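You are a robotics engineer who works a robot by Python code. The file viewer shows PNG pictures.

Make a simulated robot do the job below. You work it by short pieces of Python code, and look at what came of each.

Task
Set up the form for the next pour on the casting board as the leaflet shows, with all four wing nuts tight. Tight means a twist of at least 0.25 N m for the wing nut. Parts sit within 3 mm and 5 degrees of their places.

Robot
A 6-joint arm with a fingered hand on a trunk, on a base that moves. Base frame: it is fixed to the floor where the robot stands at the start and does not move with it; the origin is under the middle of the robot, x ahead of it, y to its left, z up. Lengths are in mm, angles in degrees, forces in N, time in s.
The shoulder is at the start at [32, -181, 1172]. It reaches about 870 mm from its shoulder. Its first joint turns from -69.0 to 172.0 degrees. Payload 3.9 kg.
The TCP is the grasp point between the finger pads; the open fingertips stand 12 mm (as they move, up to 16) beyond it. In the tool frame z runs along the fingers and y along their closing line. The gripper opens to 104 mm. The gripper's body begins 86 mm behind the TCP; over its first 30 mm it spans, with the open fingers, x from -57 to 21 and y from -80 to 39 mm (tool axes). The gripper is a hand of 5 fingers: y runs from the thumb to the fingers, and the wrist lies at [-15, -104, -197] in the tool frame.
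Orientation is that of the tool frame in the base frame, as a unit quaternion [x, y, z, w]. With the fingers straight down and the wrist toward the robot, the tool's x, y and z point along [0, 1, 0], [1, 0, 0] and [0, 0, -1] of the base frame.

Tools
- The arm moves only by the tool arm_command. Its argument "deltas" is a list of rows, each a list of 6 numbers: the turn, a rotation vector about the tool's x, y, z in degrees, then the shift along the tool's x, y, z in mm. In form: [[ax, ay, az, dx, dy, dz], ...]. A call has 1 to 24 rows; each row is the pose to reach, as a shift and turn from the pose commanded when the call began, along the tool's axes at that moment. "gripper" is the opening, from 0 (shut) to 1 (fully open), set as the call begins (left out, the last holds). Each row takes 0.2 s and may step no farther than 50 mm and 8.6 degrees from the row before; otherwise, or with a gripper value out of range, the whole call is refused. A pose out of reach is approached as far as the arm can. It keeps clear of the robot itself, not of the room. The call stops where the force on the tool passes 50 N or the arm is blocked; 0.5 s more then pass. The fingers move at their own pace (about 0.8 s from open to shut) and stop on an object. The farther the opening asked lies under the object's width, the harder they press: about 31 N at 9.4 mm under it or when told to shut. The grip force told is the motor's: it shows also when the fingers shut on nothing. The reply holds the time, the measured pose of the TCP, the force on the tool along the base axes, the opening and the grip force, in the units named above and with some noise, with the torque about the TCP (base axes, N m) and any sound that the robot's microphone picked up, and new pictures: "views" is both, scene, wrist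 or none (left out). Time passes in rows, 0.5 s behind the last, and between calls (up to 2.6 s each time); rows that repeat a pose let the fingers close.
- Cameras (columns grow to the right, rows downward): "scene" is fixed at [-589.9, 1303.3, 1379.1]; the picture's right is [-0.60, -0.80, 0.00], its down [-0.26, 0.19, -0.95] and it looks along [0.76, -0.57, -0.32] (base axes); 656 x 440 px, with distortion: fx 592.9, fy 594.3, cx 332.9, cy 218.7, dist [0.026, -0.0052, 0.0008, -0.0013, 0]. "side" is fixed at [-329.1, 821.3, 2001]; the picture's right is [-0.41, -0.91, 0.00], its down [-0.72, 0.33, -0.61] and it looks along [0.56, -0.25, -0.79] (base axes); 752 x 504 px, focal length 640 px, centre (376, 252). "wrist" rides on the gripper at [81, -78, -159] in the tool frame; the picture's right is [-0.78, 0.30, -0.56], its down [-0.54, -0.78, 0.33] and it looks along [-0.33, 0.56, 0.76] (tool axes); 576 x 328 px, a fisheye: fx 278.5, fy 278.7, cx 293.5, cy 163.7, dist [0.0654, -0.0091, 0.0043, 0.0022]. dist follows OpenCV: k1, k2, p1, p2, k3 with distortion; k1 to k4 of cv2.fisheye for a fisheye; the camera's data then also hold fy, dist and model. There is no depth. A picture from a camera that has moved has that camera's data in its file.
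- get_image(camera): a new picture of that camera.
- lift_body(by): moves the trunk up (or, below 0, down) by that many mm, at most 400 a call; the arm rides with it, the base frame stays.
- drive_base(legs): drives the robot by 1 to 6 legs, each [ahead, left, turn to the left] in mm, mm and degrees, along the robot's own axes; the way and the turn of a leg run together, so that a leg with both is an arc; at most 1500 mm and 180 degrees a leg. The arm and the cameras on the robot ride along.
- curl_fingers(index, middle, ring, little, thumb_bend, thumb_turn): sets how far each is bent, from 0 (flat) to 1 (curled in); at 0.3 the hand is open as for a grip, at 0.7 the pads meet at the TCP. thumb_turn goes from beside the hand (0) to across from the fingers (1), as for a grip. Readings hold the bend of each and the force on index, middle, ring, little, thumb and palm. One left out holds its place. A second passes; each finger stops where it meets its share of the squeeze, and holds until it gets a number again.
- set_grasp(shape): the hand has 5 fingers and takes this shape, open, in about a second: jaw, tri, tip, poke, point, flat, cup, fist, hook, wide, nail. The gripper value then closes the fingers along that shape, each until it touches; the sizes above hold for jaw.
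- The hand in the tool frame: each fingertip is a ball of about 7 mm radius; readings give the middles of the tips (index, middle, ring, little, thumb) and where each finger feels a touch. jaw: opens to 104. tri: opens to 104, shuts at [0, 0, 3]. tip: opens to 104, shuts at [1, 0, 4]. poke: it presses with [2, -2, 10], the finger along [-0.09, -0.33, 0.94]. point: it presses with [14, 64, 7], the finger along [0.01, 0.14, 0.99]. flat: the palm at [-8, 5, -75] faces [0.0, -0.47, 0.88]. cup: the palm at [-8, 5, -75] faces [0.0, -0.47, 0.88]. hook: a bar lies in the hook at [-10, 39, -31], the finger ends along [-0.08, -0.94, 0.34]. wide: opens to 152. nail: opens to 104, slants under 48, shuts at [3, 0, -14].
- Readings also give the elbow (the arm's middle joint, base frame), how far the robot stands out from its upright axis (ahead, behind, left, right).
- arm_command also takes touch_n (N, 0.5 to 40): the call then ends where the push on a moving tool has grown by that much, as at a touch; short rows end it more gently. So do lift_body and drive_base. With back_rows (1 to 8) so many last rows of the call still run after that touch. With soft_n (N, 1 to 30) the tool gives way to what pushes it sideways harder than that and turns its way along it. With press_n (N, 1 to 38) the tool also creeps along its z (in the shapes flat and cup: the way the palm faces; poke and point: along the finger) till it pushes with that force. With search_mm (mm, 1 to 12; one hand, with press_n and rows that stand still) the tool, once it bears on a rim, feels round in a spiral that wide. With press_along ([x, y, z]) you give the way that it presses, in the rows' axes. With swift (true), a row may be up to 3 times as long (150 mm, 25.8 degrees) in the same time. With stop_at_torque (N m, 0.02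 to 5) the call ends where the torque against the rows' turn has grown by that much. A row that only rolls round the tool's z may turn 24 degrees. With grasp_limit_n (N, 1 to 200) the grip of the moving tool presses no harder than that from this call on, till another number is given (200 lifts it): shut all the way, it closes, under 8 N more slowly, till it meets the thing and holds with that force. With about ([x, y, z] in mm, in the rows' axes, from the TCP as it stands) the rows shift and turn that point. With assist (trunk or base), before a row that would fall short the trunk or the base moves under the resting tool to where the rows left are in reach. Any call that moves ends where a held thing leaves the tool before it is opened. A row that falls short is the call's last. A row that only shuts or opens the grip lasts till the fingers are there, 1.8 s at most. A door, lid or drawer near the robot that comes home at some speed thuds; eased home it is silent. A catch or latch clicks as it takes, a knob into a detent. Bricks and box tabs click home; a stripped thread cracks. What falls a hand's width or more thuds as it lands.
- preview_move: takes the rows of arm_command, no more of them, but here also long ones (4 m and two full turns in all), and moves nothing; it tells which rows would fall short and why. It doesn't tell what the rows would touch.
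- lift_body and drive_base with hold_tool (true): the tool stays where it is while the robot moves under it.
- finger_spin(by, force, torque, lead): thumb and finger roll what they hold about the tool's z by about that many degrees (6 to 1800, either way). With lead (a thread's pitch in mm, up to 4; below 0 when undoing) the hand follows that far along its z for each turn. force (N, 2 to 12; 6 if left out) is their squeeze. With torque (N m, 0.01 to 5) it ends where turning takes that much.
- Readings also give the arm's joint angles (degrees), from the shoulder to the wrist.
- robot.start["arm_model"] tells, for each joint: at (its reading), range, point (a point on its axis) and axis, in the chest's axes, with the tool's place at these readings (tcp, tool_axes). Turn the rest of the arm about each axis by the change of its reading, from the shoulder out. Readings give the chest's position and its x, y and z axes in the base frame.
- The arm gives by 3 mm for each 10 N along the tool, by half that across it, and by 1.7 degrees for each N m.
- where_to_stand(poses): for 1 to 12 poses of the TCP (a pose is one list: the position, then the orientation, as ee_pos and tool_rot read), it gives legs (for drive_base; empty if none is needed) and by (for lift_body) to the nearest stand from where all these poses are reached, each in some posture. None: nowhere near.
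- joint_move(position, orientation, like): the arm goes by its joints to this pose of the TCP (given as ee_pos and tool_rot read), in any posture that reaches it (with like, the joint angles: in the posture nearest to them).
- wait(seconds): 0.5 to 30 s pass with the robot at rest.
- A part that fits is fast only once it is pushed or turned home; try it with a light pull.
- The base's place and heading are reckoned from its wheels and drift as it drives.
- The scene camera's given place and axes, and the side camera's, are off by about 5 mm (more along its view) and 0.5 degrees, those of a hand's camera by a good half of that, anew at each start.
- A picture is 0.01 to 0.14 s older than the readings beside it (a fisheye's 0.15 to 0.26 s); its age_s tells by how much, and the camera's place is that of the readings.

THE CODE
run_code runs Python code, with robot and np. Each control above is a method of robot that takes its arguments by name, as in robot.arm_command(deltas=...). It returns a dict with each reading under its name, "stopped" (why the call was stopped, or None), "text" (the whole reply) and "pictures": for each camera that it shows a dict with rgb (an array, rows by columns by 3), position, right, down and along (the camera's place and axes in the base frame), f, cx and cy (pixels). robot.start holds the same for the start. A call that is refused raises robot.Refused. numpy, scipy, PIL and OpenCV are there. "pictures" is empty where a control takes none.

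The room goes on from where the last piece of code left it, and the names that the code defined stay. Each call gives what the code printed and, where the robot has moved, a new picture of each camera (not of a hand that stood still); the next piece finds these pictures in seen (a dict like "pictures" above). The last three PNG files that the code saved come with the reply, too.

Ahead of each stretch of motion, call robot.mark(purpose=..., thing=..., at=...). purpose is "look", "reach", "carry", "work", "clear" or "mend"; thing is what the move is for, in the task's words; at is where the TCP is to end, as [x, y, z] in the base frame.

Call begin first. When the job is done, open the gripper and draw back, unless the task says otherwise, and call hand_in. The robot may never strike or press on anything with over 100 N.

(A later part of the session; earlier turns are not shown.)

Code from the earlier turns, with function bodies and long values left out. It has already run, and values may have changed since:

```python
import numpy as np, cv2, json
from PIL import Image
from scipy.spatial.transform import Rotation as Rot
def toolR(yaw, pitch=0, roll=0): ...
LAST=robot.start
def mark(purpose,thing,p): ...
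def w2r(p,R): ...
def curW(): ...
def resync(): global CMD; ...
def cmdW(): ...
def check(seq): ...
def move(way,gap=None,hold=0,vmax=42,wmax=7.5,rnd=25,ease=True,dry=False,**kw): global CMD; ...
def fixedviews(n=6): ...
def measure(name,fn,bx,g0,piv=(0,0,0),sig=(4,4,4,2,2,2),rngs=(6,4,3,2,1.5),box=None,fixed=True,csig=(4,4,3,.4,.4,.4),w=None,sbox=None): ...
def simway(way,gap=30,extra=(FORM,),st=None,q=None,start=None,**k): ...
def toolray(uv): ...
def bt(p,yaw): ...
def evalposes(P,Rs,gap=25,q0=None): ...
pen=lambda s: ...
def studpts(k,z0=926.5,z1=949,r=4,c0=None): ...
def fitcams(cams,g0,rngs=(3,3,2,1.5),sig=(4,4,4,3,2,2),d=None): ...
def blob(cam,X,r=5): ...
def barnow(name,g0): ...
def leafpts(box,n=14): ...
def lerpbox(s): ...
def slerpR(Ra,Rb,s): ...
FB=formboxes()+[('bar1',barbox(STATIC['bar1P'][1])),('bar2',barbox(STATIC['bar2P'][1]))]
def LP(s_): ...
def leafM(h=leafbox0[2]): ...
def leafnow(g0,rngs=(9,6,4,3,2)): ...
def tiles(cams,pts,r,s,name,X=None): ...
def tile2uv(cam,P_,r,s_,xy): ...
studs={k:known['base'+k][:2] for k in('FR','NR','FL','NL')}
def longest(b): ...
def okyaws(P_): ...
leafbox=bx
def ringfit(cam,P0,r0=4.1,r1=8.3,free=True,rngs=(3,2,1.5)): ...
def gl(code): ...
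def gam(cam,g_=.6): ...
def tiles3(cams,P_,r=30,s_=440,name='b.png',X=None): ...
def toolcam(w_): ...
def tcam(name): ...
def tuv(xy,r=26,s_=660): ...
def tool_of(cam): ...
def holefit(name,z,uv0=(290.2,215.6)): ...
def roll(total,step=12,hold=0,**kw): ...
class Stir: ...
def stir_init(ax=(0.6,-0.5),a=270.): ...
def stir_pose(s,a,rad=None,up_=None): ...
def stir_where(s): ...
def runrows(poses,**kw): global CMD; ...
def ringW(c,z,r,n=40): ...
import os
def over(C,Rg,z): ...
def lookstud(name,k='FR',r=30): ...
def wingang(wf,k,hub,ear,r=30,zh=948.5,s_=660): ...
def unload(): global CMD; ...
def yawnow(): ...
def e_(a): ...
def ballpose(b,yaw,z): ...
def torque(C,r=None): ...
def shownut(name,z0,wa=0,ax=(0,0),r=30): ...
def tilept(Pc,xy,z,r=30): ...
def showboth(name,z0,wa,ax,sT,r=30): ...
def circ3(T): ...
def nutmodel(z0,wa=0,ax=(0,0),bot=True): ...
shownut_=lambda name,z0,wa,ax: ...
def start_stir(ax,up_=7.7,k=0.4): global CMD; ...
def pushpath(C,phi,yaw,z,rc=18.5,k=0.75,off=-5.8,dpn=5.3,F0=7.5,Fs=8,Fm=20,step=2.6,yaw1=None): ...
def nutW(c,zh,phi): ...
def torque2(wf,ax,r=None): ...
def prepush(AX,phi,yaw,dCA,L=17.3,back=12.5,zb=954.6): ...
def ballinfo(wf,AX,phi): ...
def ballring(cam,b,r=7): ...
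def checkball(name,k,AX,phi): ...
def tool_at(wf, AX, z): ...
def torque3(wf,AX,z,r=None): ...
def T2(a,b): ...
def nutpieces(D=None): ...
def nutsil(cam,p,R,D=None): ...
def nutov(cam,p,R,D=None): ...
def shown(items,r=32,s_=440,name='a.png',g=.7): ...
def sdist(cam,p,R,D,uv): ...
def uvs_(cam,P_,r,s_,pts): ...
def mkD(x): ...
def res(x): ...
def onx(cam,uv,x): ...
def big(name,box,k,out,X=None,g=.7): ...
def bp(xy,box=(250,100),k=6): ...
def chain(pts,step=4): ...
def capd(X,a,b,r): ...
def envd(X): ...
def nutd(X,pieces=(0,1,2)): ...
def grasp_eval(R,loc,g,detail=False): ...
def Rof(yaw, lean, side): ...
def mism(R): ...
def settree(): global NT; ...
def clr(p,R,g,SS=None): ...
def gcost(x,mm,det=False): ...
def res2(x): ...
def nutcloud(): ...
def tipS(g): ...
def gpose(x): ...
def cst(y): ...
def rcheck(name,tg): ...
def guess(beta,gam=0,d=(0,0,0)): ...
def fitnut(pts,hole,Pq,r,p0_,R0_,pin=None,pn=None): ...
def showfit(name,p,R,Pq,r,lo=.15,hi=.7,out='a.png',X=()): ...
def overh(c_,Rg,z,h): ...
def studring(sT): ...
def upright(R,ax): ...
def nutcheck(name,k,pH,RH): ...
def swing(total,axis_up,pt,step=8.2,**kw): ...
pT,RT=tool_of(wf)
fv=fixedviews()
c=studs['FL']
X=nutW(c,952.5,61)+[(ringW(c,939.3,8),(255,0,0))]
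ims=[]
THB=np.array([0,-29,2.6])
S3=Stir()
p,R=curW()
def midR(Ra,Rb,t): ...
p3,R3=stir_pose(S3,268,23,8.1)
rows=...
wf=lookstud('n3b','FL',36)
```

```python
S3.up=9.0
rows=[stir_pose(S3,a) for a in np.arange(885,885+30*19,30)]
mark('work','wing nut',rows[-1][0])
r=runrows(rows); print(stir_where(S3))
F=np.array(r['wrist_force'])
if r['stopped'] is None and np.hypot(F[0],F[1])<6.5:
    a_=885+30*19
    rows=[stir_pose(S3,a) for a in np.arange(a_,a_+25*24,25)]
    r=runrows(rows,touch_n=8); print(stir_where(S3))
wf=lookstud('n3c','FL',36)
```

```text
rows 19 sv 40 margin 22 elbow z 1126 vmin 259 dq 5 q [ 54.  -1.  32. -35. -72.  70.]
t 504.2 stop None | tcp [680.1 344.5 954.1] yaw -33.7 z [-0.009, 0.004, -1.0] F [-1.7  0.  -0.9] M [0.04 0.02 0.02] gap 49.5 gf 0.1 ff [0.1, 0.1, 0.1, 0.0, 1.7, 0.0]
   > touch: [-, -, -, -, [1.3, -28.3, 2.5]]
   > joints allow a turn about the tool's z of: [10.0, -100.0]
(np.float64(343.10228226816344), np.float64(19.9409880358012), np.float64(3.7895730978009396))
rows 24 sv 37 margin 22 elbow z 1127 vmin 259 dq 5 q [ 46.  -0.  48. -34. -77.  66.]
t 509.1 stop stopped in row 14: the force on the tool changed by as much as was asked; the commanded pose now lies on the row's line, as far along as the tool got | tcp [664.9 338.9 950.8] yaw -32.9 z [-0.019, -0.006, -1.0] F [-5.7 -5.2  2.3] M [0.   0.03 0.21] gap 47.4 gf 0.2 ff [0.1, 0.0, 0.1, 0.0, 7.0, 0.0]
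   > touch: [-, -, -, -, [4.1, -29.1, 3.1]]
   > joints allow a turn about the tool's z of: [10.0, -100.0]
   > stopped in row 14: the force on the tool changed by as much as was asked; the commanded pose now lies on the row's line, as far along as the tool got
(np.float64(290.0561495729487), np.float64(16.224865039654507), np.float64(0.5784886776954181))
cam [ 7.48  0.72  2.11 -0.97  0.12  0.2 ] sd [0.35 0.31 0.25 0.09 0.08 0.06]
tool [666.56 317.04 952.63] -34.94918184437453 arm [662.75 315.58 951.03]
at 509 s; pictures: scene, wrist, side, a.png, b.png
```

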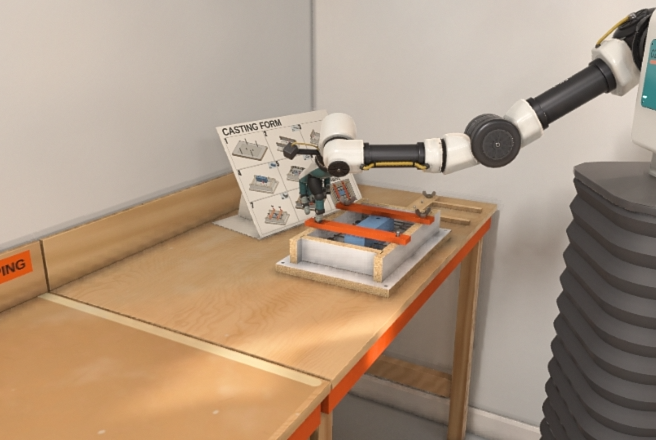

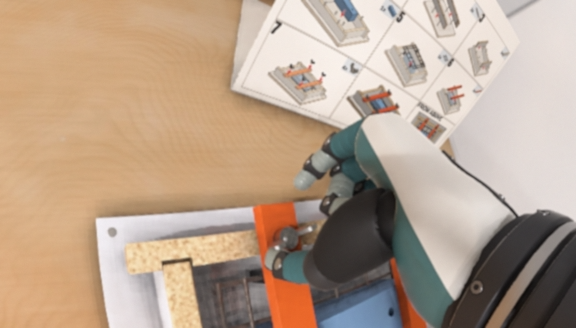

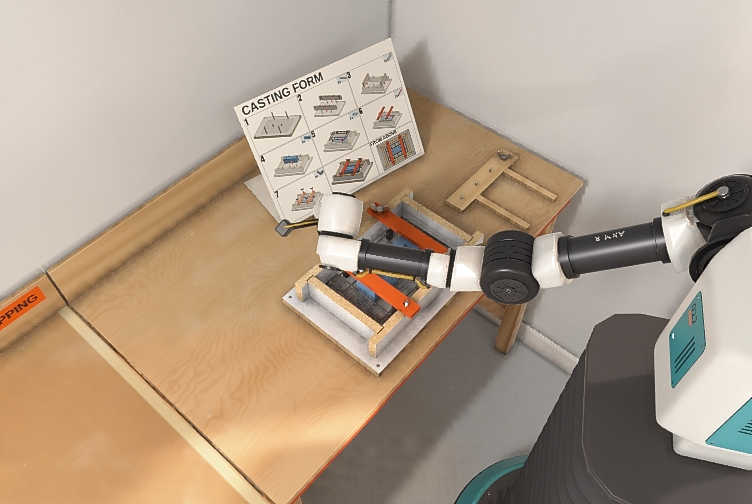

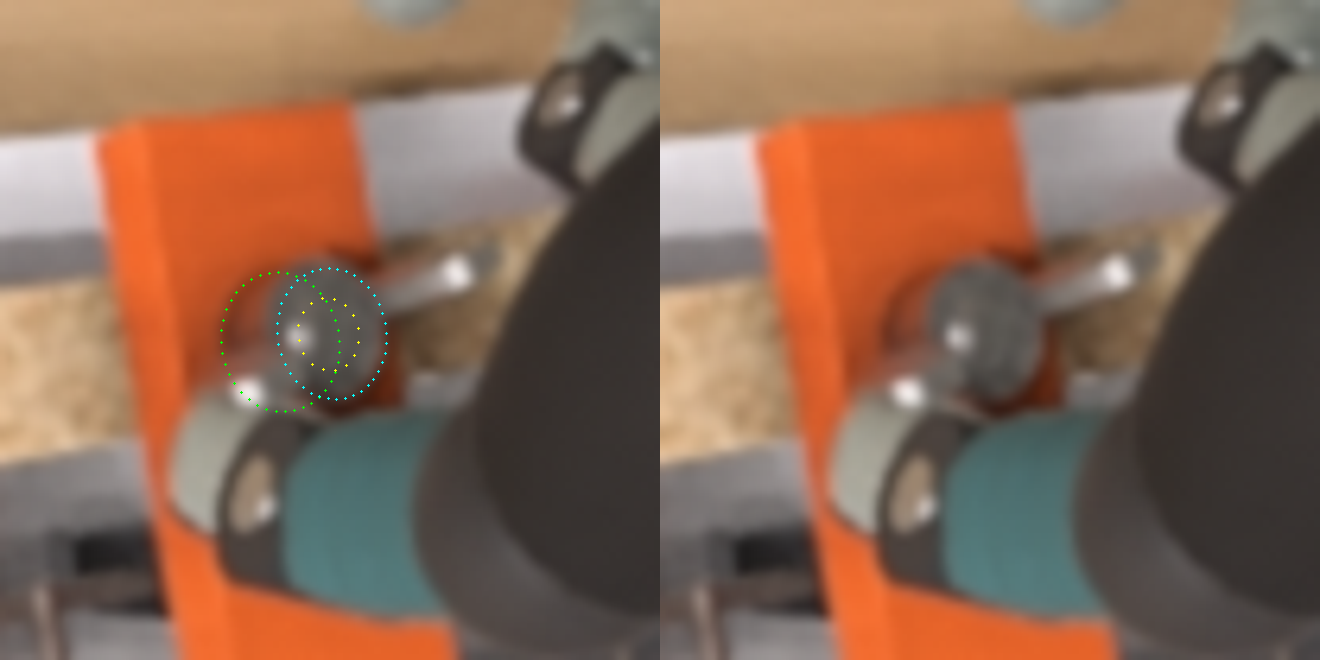

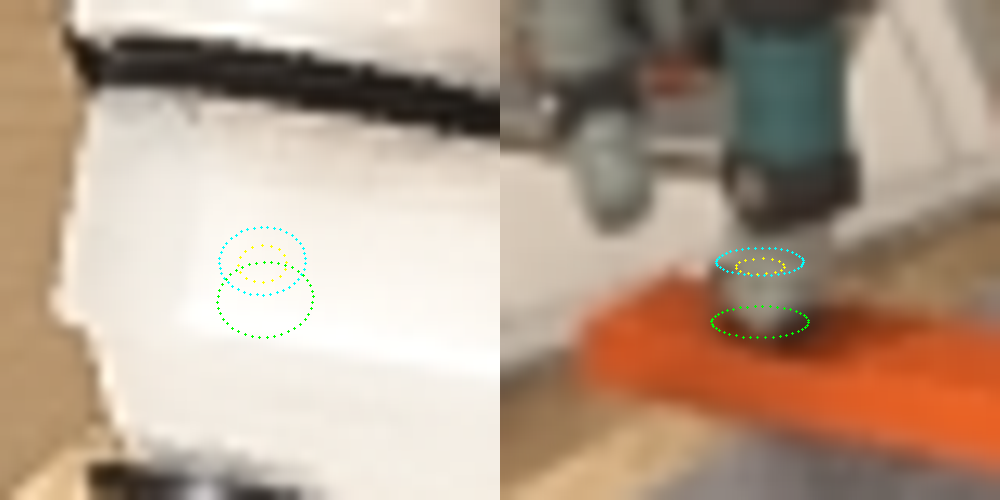

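```python
wingang(wf,'FL',(323,329),[((247,390),959.5),((457,272),959.5),((490,258),957)],r=36)
pT,RT=tool_of(wf); print(pT,curW()[0],cmdW()[0],LAST['fingertips'],LAST['finger_gap'])
AX3=np.array([651.4,320.6,948.6])
for ph in (92,97,102): print(ph,ballinfo(wf,AX3,ph))
torque(S3.C); torque2(wf,AX3[:2])
X=nutW(AX3,948.6,99)+[(ballring(wf,pT+RT@np.array(LAST['fingertips'][4])),(255,255,0))]
fv=fixedviews(); ims=[]
for cam in (wf,fv[1]):
    X=nutW(AX3,948.6,99)+[(ballring(cam,pT+RT@np.array(LAST['fingertips'][4])),(255,255,0))]
    tiles([cam],[np.array([*studs['FL'],950.])],36,660,'t.png',X); ims.append(np.array(Image.open('t.png')))
os.remove('t.png'); Image.fromarray(np.hstack(ims)).save('a.png')
```

```text
hub [652.1 320.3 948.5]
(247, 390) 959.5 rho 18.2 ang 103.8
(457, 272) 959.5 rho 11.7 ang -73.3
(490, 258) 957 rho 18.7 ang -77.0
[666.56 317.04 952.63] [662.75 315.58 951.03] [662.75 315.58 951.03] [[0.5, 29.2, 3.7], [-7.6, -4.2, -47.6], [-24.6, -6.3, -55.1], [-37.5, -7.9, -61.8], [0.3, -33.0, 3.4]] 47.4
ball L 13.3 back 8.2 z 950.7 by reading [-3.1  2.5 -0.7]
92 (np.float64(13.335922157303129), np.float64(8.220757203737746), np.float64(950.7422434253536))
ball L 14.0 back 7.0 z 950.7 by reading [-3.1  2.5 -0.7]
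97 (np.float64(14.001661147309534), np.float64(7.027172539818359), np.float64(950.7422434253536))
ball L 14.6 back 5.8 z 950.7 by reading [-3.1  2.5 -0.7]
102 (np.float64(14.560839041550762), np.float64(5.780106849748167), np.float64(950.7422434253536))
F [-5.8 -5.1  2.3] torque by sensor 0.118 by thumb lever 0.155 thumb rho 20.1 ang 128.4 z 948.0 thumb in tool [0.3, -33.0, 3.4]
camera-based torque: by sensor 0.112 | by touch 0.128 (rho 17.7 ang 111 z 950.2) | by ball 0.150 (rho 19.5 ang 127 z 950.0)
at 509 s; pictures: a.png
```

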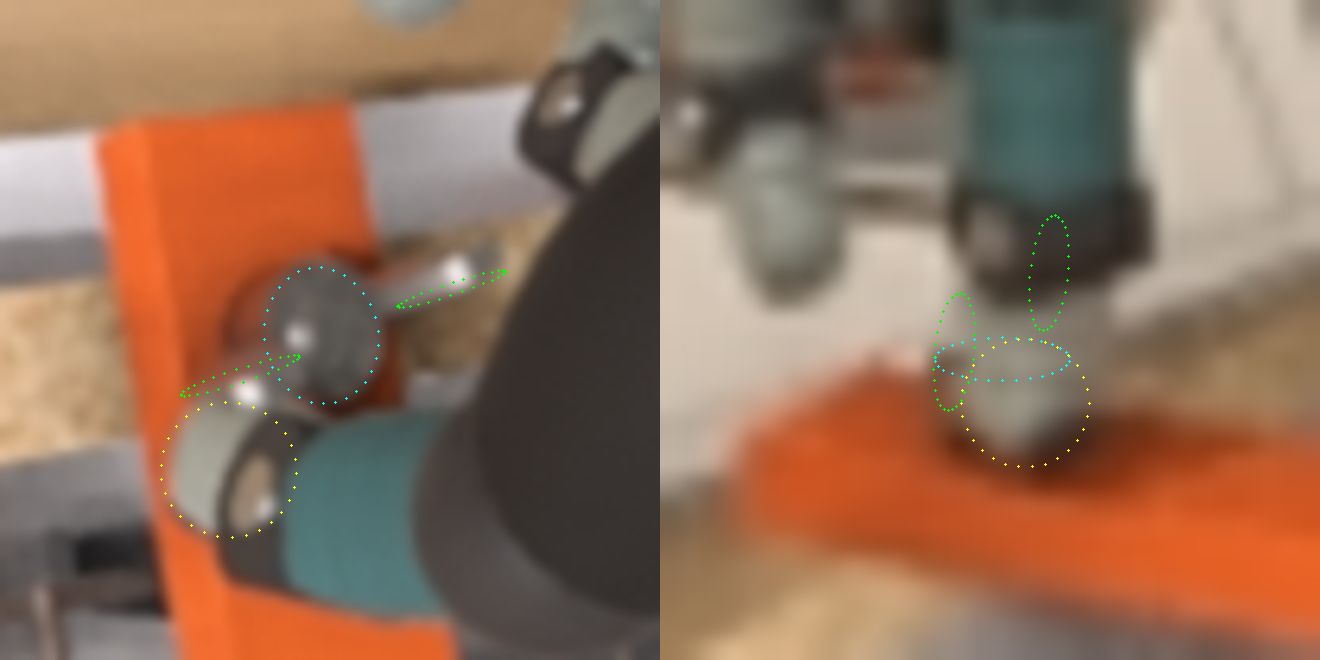

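```python
AX3=np.array([652.1,320.3,948.6]); p,R=cmdW(); S3.C=np.array([648.3,318.8,p[2]]); S3.R=toolR(-35)
print(stir_where(S3),yawnow())
rows=[stir_pose(S3,284,17.5,1.8),stir_pose(S3,286,18,3.7)]+[stir_pose(S3,a,18,3.7) for a in (296,307,318,329,338,345)]; rows+=[rows[-1]]*3
mark('work','wing nut',rows[-1][0])
r=runrows(rows); print(stir_where(S3), r['fingertips'])
wf=lookstud('n3d','FL',36); torque(S3.C); torque2(wf,AX3[:2])
```

```text
(np.float64(288.5745027962441), np.float64(16.156184610837702), np.float64(0.35180870436590794)) -34.00006180613874
rows 11 sv 41 margin 21 elbow z 1145 vmin 276 dq 2 q [ 56.  -1.  29. -35. -70.  72.]
t 511.8 stop None | tcp [675.1 342.7 951.7] yaw -34.0 z [-0.01, -0.003, -1.0] F [-16.8  -3.4  -0.9] M [-0.04 -0.    0.34] gap 46.5 gf 0.1 ff [0.0, 0.0, 0.0, 0.0, 15.0, 0.0]
   > mean force: [-11.91, -10.54, -0.63]
   > touch: [-, -, -, -, [0.3, -27.8, 3.2]]
   > joints allow a turn about the tool's z of: [10.0, -100.0]
(np.float64(328.4991372461833), np.float64(17.112852355476367), np.float64(1.0651999447841263)) [[0.5, 29.2, 3.7], [-7.6, -4.2, -47.6], [-24.6, -6.3, -55.1], [-37.5, -7.9, -61.8], [-1.4, -32.5, 3.0]]
cam [ 7.09 -1.01  1.24 -0.91  0.2   0.36] sd [0.39 0.41 0.39 0.11 0.11 0.06]
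tool [676.84 320.18 953.39] -35.9775626572746 arm [673.08 319.23 951.93]
F [-15.3  -4.3  -0.6] torque by sensor 0.241 by thumb lever 0.286 thumb rho 18.1 ang 98.4 z 949.1 thumb in tool [-1.4, -32.5, 3.0]
camera-based torque: by sensor 0.233 | by touch 0.242 (rho 16.6 ang 82 z 950.6) | by ball 0.284 (rho 18.0 ang 98 z 950.9)
at 512 s; pictures: scene, wrist, side, a.png, b.png
```

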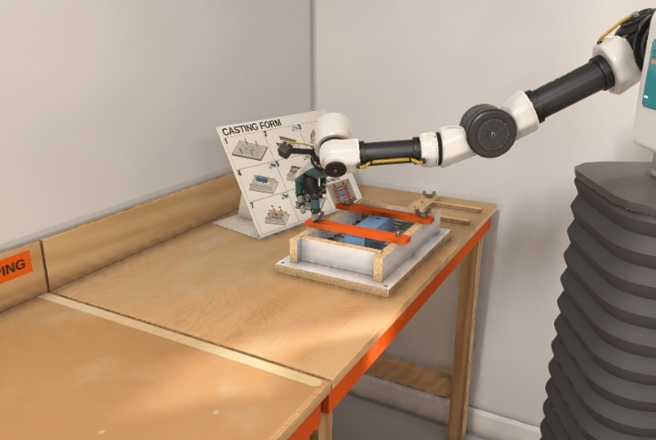

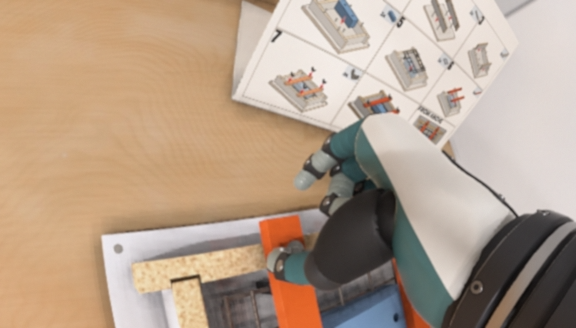

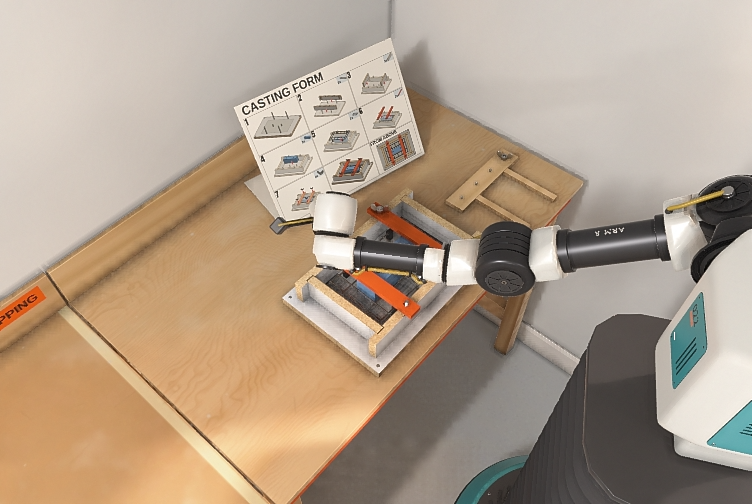

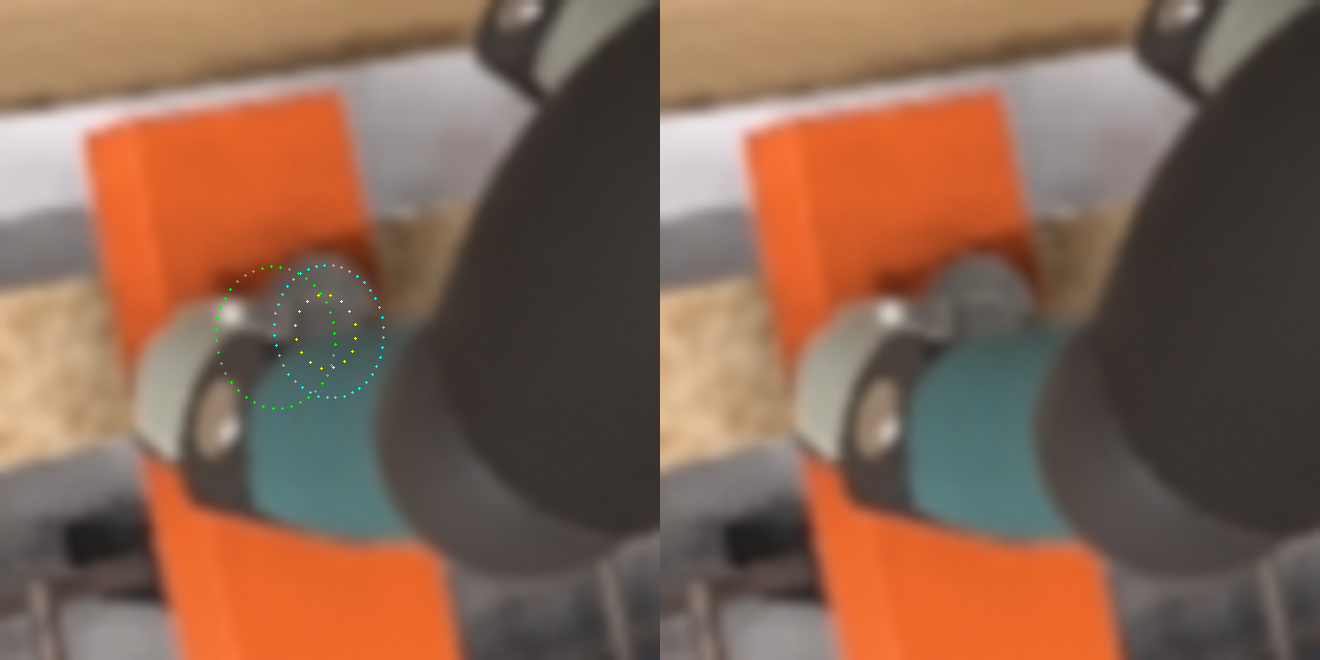

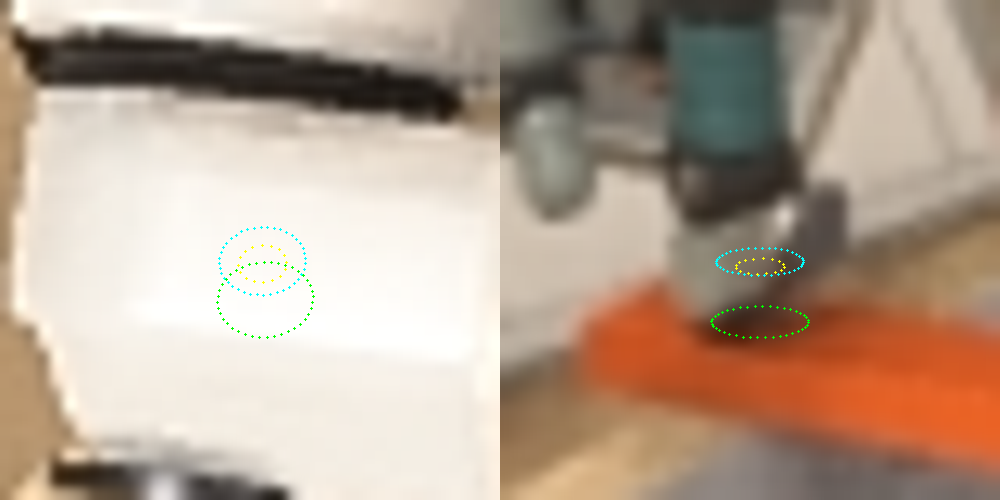

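```python
p,R=cmdW()
rows=[(p+R[:,1]*3*t+np.array([0,0,1.2*t]),R) for t in np.linspace(0,1,7)[1:]]; rows+=[rows[-1]]*9
mark('work','wing nut',rows[-1][0])
r=runrows(rows,gripper=0,grasp_limit_n=25); print(r['fingertips'])
wf=lookstud('n3e','FL',36); torque(S3.C); torque2(wf,AX3[:2])
```

```text
rows 15 sv 37 margin 22 elbow z 1178 vmin 282 dq 3 q [ 57.  -1.  27. -35. -69.  72.]
t 518.2 stop None | tcp [685.  341.1 954.9] yaw -34.6 z [0.005, 0.005, -1.0] F [-0.8 -0.4 -0.2] M [-0.02 -0.    0.03] gap 0.0 gf 24.6 ff [0.1, 0.0, 0.0, 0.1, 0.0, 0.0]
   > mean force: [0.02, 0.17, 0.0]
   > joints allow a turn about the tool's z of: [10.0, -100.0]
[[3.2, -6.1, 1.3], [-7.9, -3.7, -47.4], [-25.2, -7.0, -55.5], [-36.7, -7.8, -61.7], [-7.0, 1.1, -0.6]]
cam [ 0.24 -0.63  1.29  0.25 -0.15 -0.05] sd [0.65 0.41 0.33 0.16 0.1  0.08]
tool [683.04 319.19 957.33] -35.464446423230555 arm [682.89 317.45 955.14]
F [ 0.1  0.1 -0. ] torque by sensor 0.035 by thumb lever 0.005 thumb rho 32.3 ang -13.7 z 955.7 thumb in tool [-7.0, 1.1, -0.6]
camera-based torque: by sensor 0.035 | by ball 0.005 (rho 28.8 ang -15 z 957.9)
at 524 s; pictures: scene, wrist, side, a.png, b.png
```

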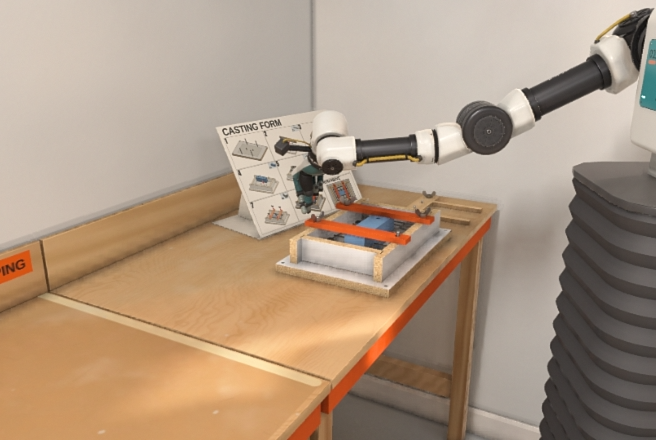

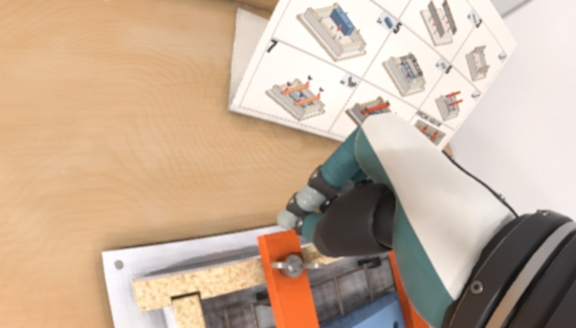

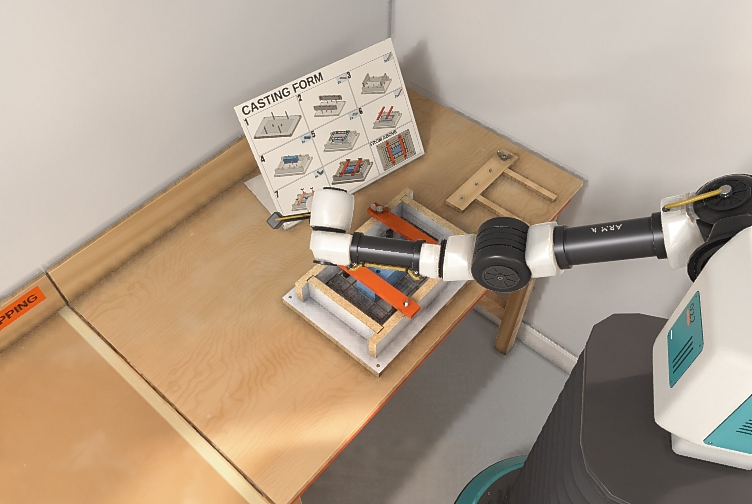

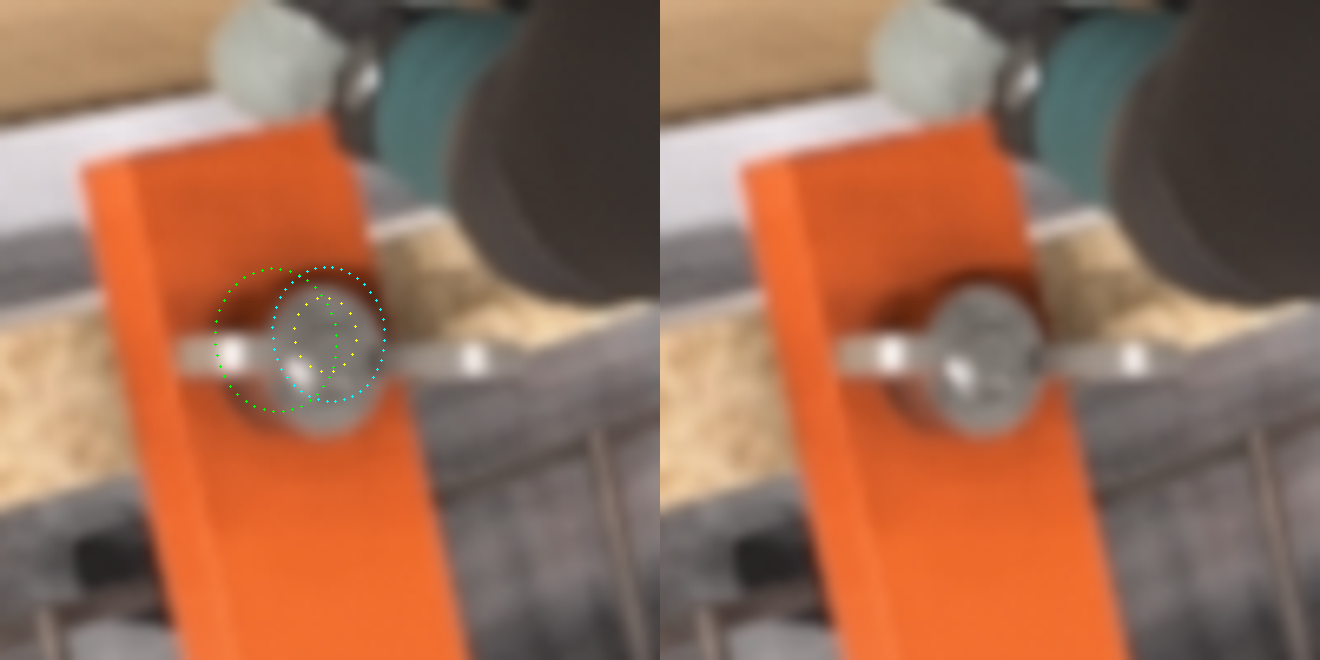

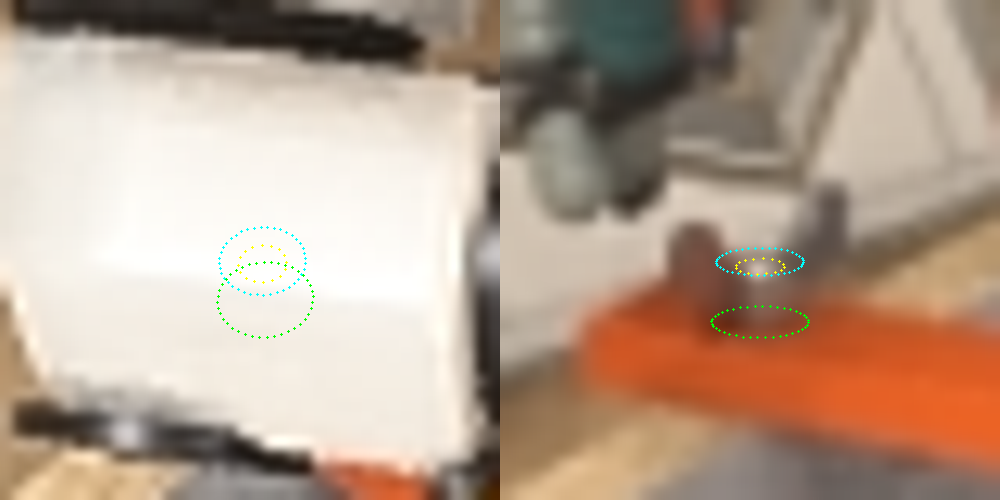

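```python
wingang(wf,'FL',(323,360),[((232,355),959.5),((473,358),959.5)],r=36)
resync(); THB=np.array([-0.2,-45.3,2.8]); dCA=np.array([3.8,1.4,1.5])
pp,Rp=prepush(AX3,78,-20,dCA,L=16.8,back=11.5,zb=953.6); p,R=curW(); print(p,pp)
up=np.array([0,0,1.])
w1=[(p+up*18,R)]; w2=[(np.array([pp[0],pp[1],p[2]+18])-Rp[:,1]*2,Rp),(pp,Rp)]
print(simway(w1+w2,76,extra=FB))
mark('mend','wing nut',pp)
move(w1,gap=30,vmax=14)
r=move(w2,gap=76,vmax=9,wmax=4.5,rnd=4,hold=3)
print(r['fingertips']); wf=checkball('n3f','FL',AX3,78)
```

```text
hub [648.8 320.7 948.5]
(232, 355) 959.5 rho 17.9 ang 77.2
(473, 358) 959.5 rho 11.7 ang -105.3
[682.89 317.45 955.14] [683.18 322.42 954.9 ]
({'leaf': 123, 'room': 578, 'table': 88, 'far': 20, 'near': 164, 'eR': 159, 'eL': 48, 'coreP': 61, 'sFL': 8, 'sFR': 87, 'sNL': 166, 'sNR': 225, 'bar1': 7, 'bar2': 75, 'armroom': 375, 'arm': 112, 'sv': 44, 'mg': 22, 'err': 0}, array([ 50.36,   0.38,  40.7 , -28.61, -66.85,  53.31]))
rows 2 sv 44 margin 22 elbow z 1174 vmin 282 dq 2 q [ 56.  -1.  33. -35. -73.  70.]
t 524.5 stop None | tcp [684.3 342.  973.7] yaw -34.6 z [0.005, 0.004, -1.0] F [ 0.7 -0.1  0.2] M [-0.01  0.03  0.03] gap 25.2 gf 0.1 ff [0.1, 0.0, 0.0, 0.0, 0.0, 0.0]
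   > joints allow a turn about the tool's z of: [10.0, -100.0]
rows 10 sv 51 margin 22 elbow z 1147 vmin 268 dq 5 q [ 50.   0.  41. -29. -67.  53.]
t 526.5 stop None | tcp [684.7 347.3 955.7] yaw -18.9 z [0.001, -0.002, -1.0] F [-0.5  0.  -0.2] M [-0.   -0.03  0.05] gap 75.2 gf 0.1 ff [0.0, 0.0, 0.0, 0.1, 0.1, 0.1]
   > mean force: [-0.04, 0.33, -0.07]
   > joints allow a turn about the tool's z of: [20.0, -80.0]
[[0.0, 45.0, 3.5], [-7.9, -3.7, -47.4], [-25.2, -6.9, -55.3], [-36.7, -7.8, -61.7], [0.0, -46.3, 2.9]]
cam [ 6.93  0.14  1.55 -0.79 -0.13  0.06] sd [0.41 0.38 0.34 0.1  0.1  0.08]
cam [686.86 324.57 956.69] arm [682.7  323.67 955.94]
ball L 17.8 back 11.8 z 954.4 by reading [-0.9  0.5 -0.1]
at 527 s; pictures: scene, wrist, side, a.png
```

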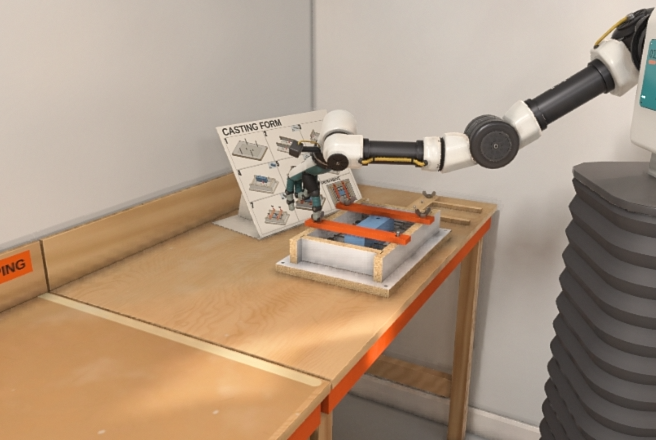

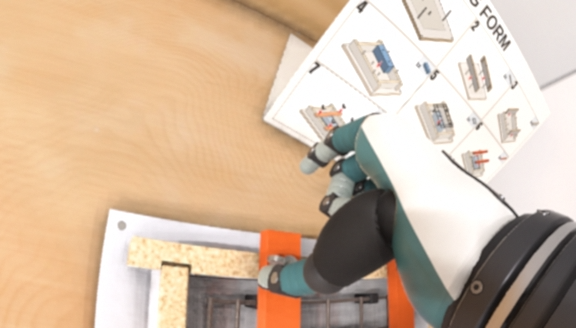

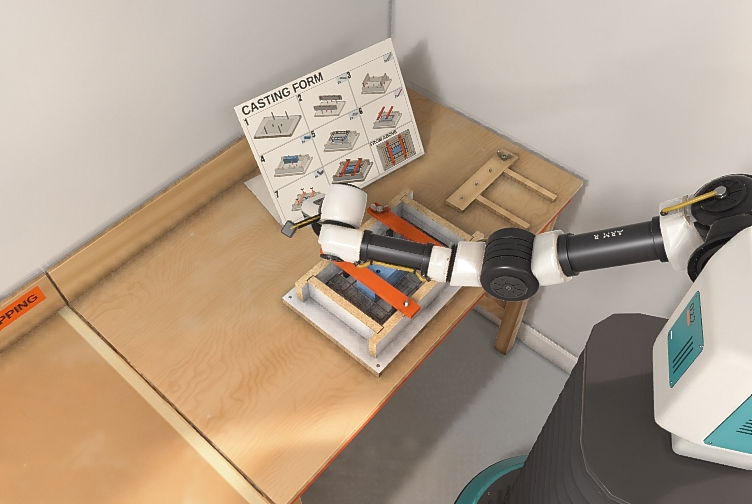

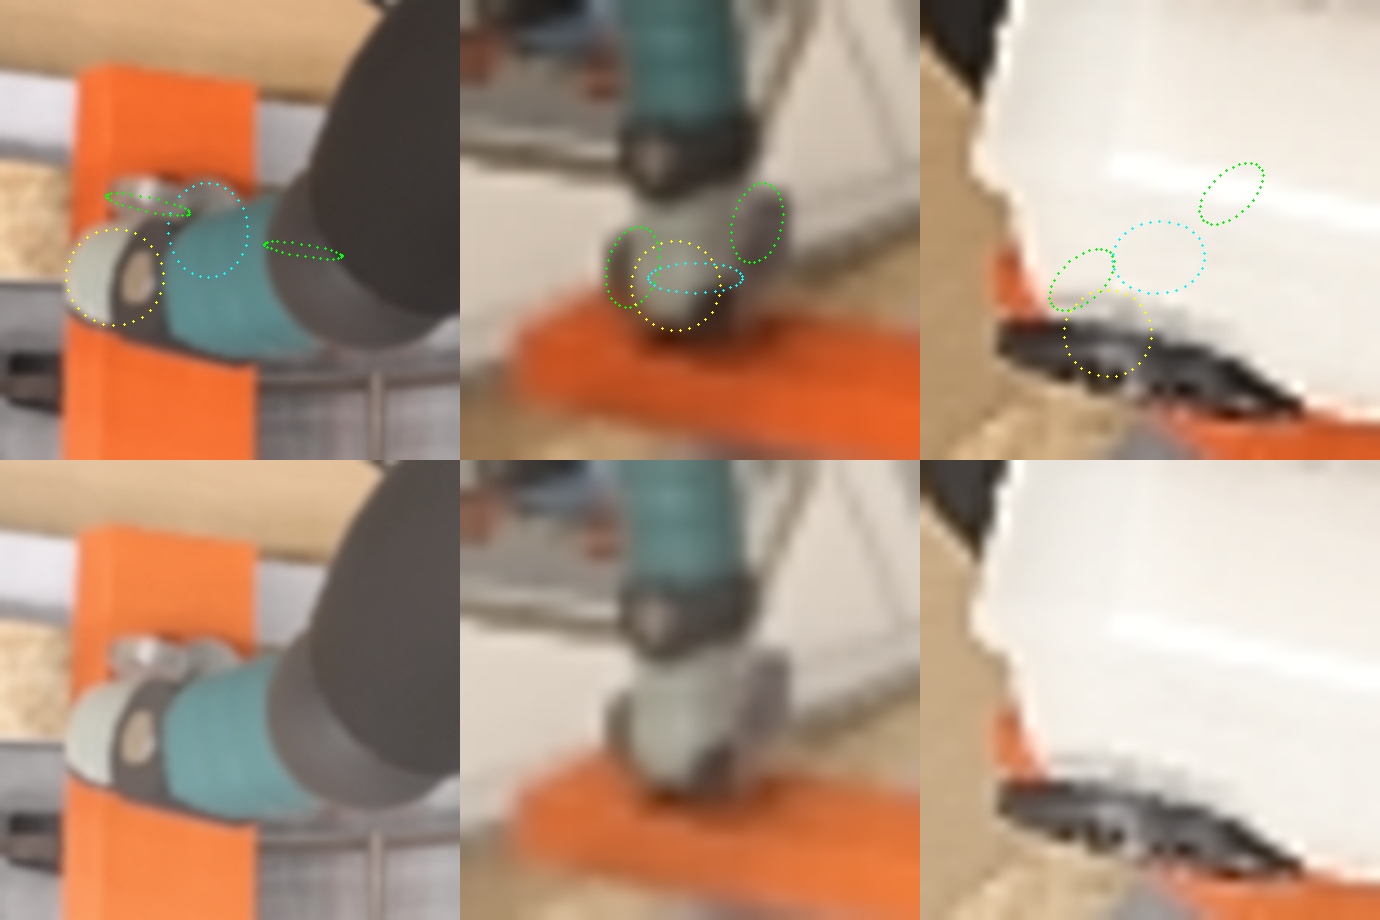

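```python
p,R=cmdW(); p1=p-e_(78)*2.4+e_(-12)*1.5
mark('work','wing nut',p1+R[:,1]*5)
r=runrows([(p1,R),(p1,R)]); print(curW()[0]-[682.7,323.67,955.94])
```

```text
rows 2 sv 60 margin 24 elbow z 1147 vmin 267 dq 1 q [ 50.   1.  41. -28. -67.  53.]
t 527.0 stop None | tcp [684.7 343.4 956.1] yaw -18.9 z [0.001, -0.002, -1.0] F [-0.5  0.1 -0.2] M [ 0.02  0.   -0.06] gap 75.2 gf 0.0 ff [0.0, 0.0, 0.0, 0.0, 0.1, 0.0]
   > joints allow a turn about the tool's z of: [20.0, -80.0]
[-0.01 -3.89  0.4 ]
at 527 s; pictures: scene, wrist, side
```

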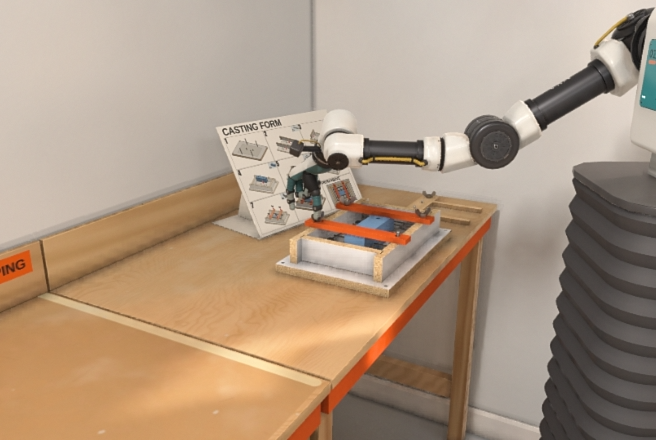

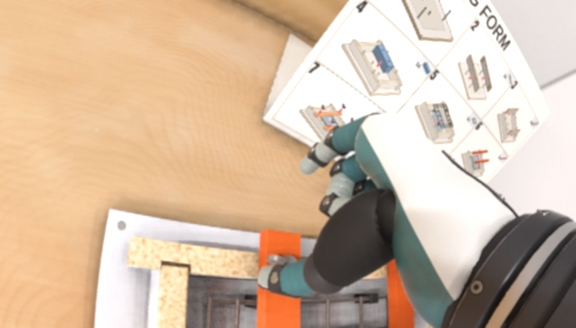

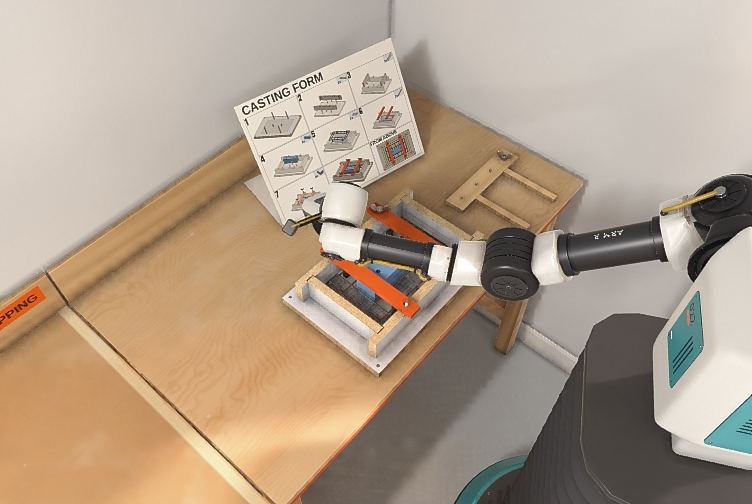

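```python
wf=checkball('n3g','FL',AX3,77); print(cmdW()[0])
```

```text
cam [ 5.38  3.61  1.62 -0.69 -0.11  0.07] sd [0.43 0.41 0.3  0.1  0.1  0.08]
cam [686.75 324.39 957.24] arm [682.69 319.78 956.34]
ball L 17.4 back 12.1 z 954.9 by reading [-0.9  0.5 -0.1]
[684.15 319.76 954.9 ]
at 527 s; pictures: a.png
```

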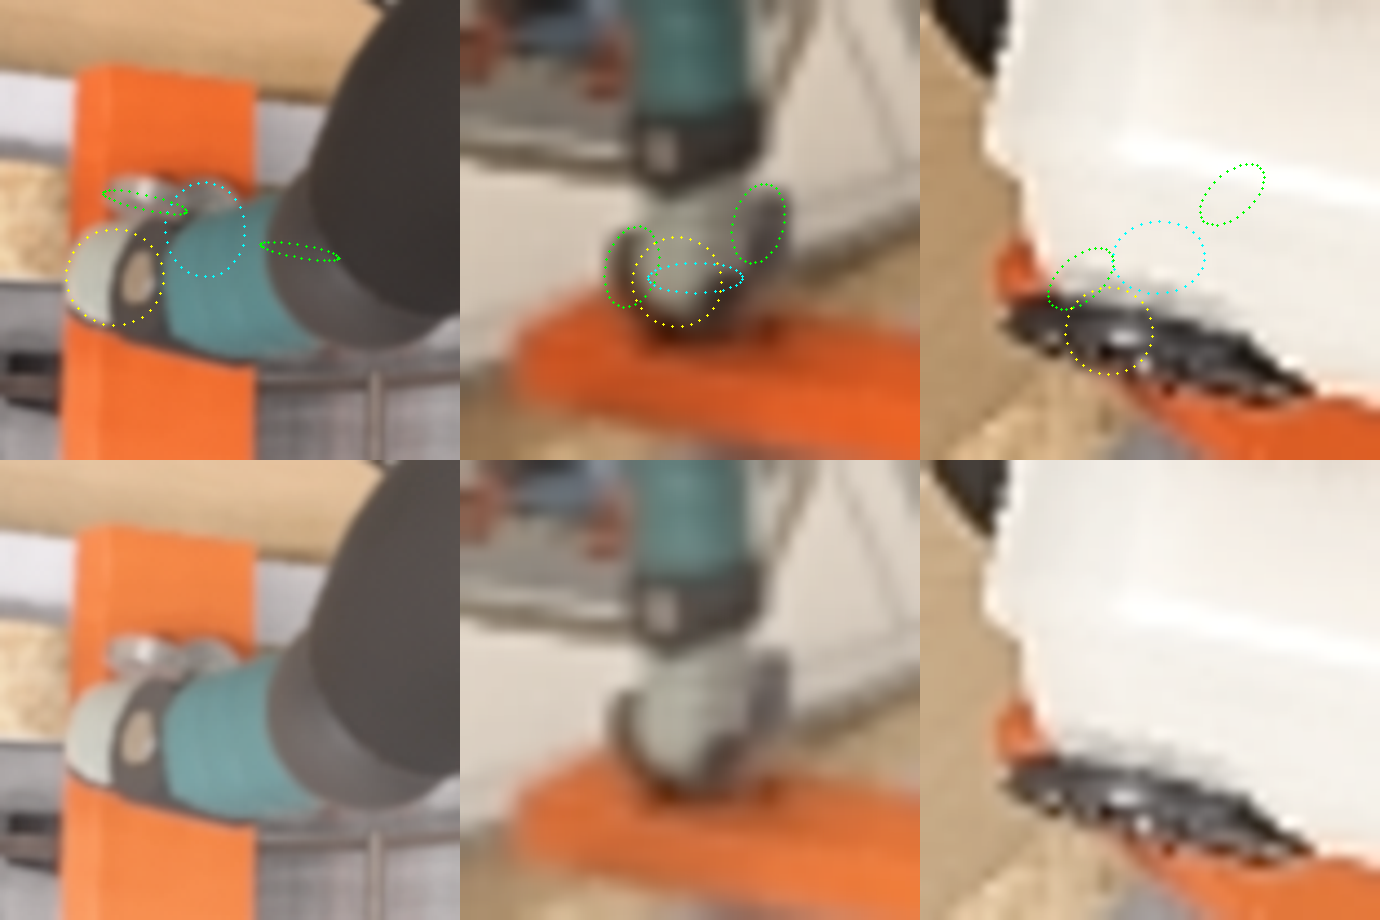

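```python
p,R=cmdW()
rows=[(p+R[:,1]*5*t,R) for t in np.linspace(0,1,9)[1:]]; rows+=[rows[-1]]*7
mark('work','wing nut',rows[-1][0])
r=runrows(rows,gripper=0,grasp_limit_n=28); print(r['fingertips'])
wf=lookstud('n3h','FL',36); torque(S3.C); torque2(wf,AX3[:2])
```

```text
rows 15 sv 57 margin 24 elbow z 1148 vmin 267 dq 1 q [ 51.   1.  39. -28. -66.  53.]
t 532.0 stop stopped in row 3: the held thing left the tool; the commanded pose is now the measured one | tcp [673.1 352.8 952.8] yaw -18.9 z [-0.02, 0.007, -1.0] F [-15.3   5.8   3.4] M [ 0.01  0.06 -0.1 ] gap 1.1 gf 28.0 ff [0.0, 0.0, 0.0, 0.0, 24.8, 0.0]
   > touch: [-, -, -, -, [-1.5, -20.3, 0.1]]
   > joints allow a turn about the tool's z of: [20.0, -80.0]
   > stopped in row 3: the held thing left the tool; the commanded pose is now the measured one
[[6.5, -22.1, -9.3], [-7.8, -2.5, -57.6], [-25.4, -4.3, -66.9], [-36.8, -5.9, -70.9], [-4.0, -23.7, 1.8]]
cam [ 7.17  0.33  2.19 -0.66  0.06  0.17] sd [0.41 0.39 0.26 0.1  0.1  0.1 ]
tool [675.29 330.19 955.26] -20.309331827184952 arm [671.23 329.36 953.02]
F [-15.2   6.1   3.4] torque by sensor 0.199 by thumb lever 0.222 thumb rho 14.9 ang 92.8 z 951.7 thumb in tool [-4.0, -23.7, 1.8]
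camera-based torque: by sensor 0.191 | by touch 0.258 (rho 16.0 ang 77 z 955.8) | by ball 0.215 (rho 14.4 ang 92 z 954.2)
at 532 s; pictures: scene, wrist, side, a.png, b.png
```

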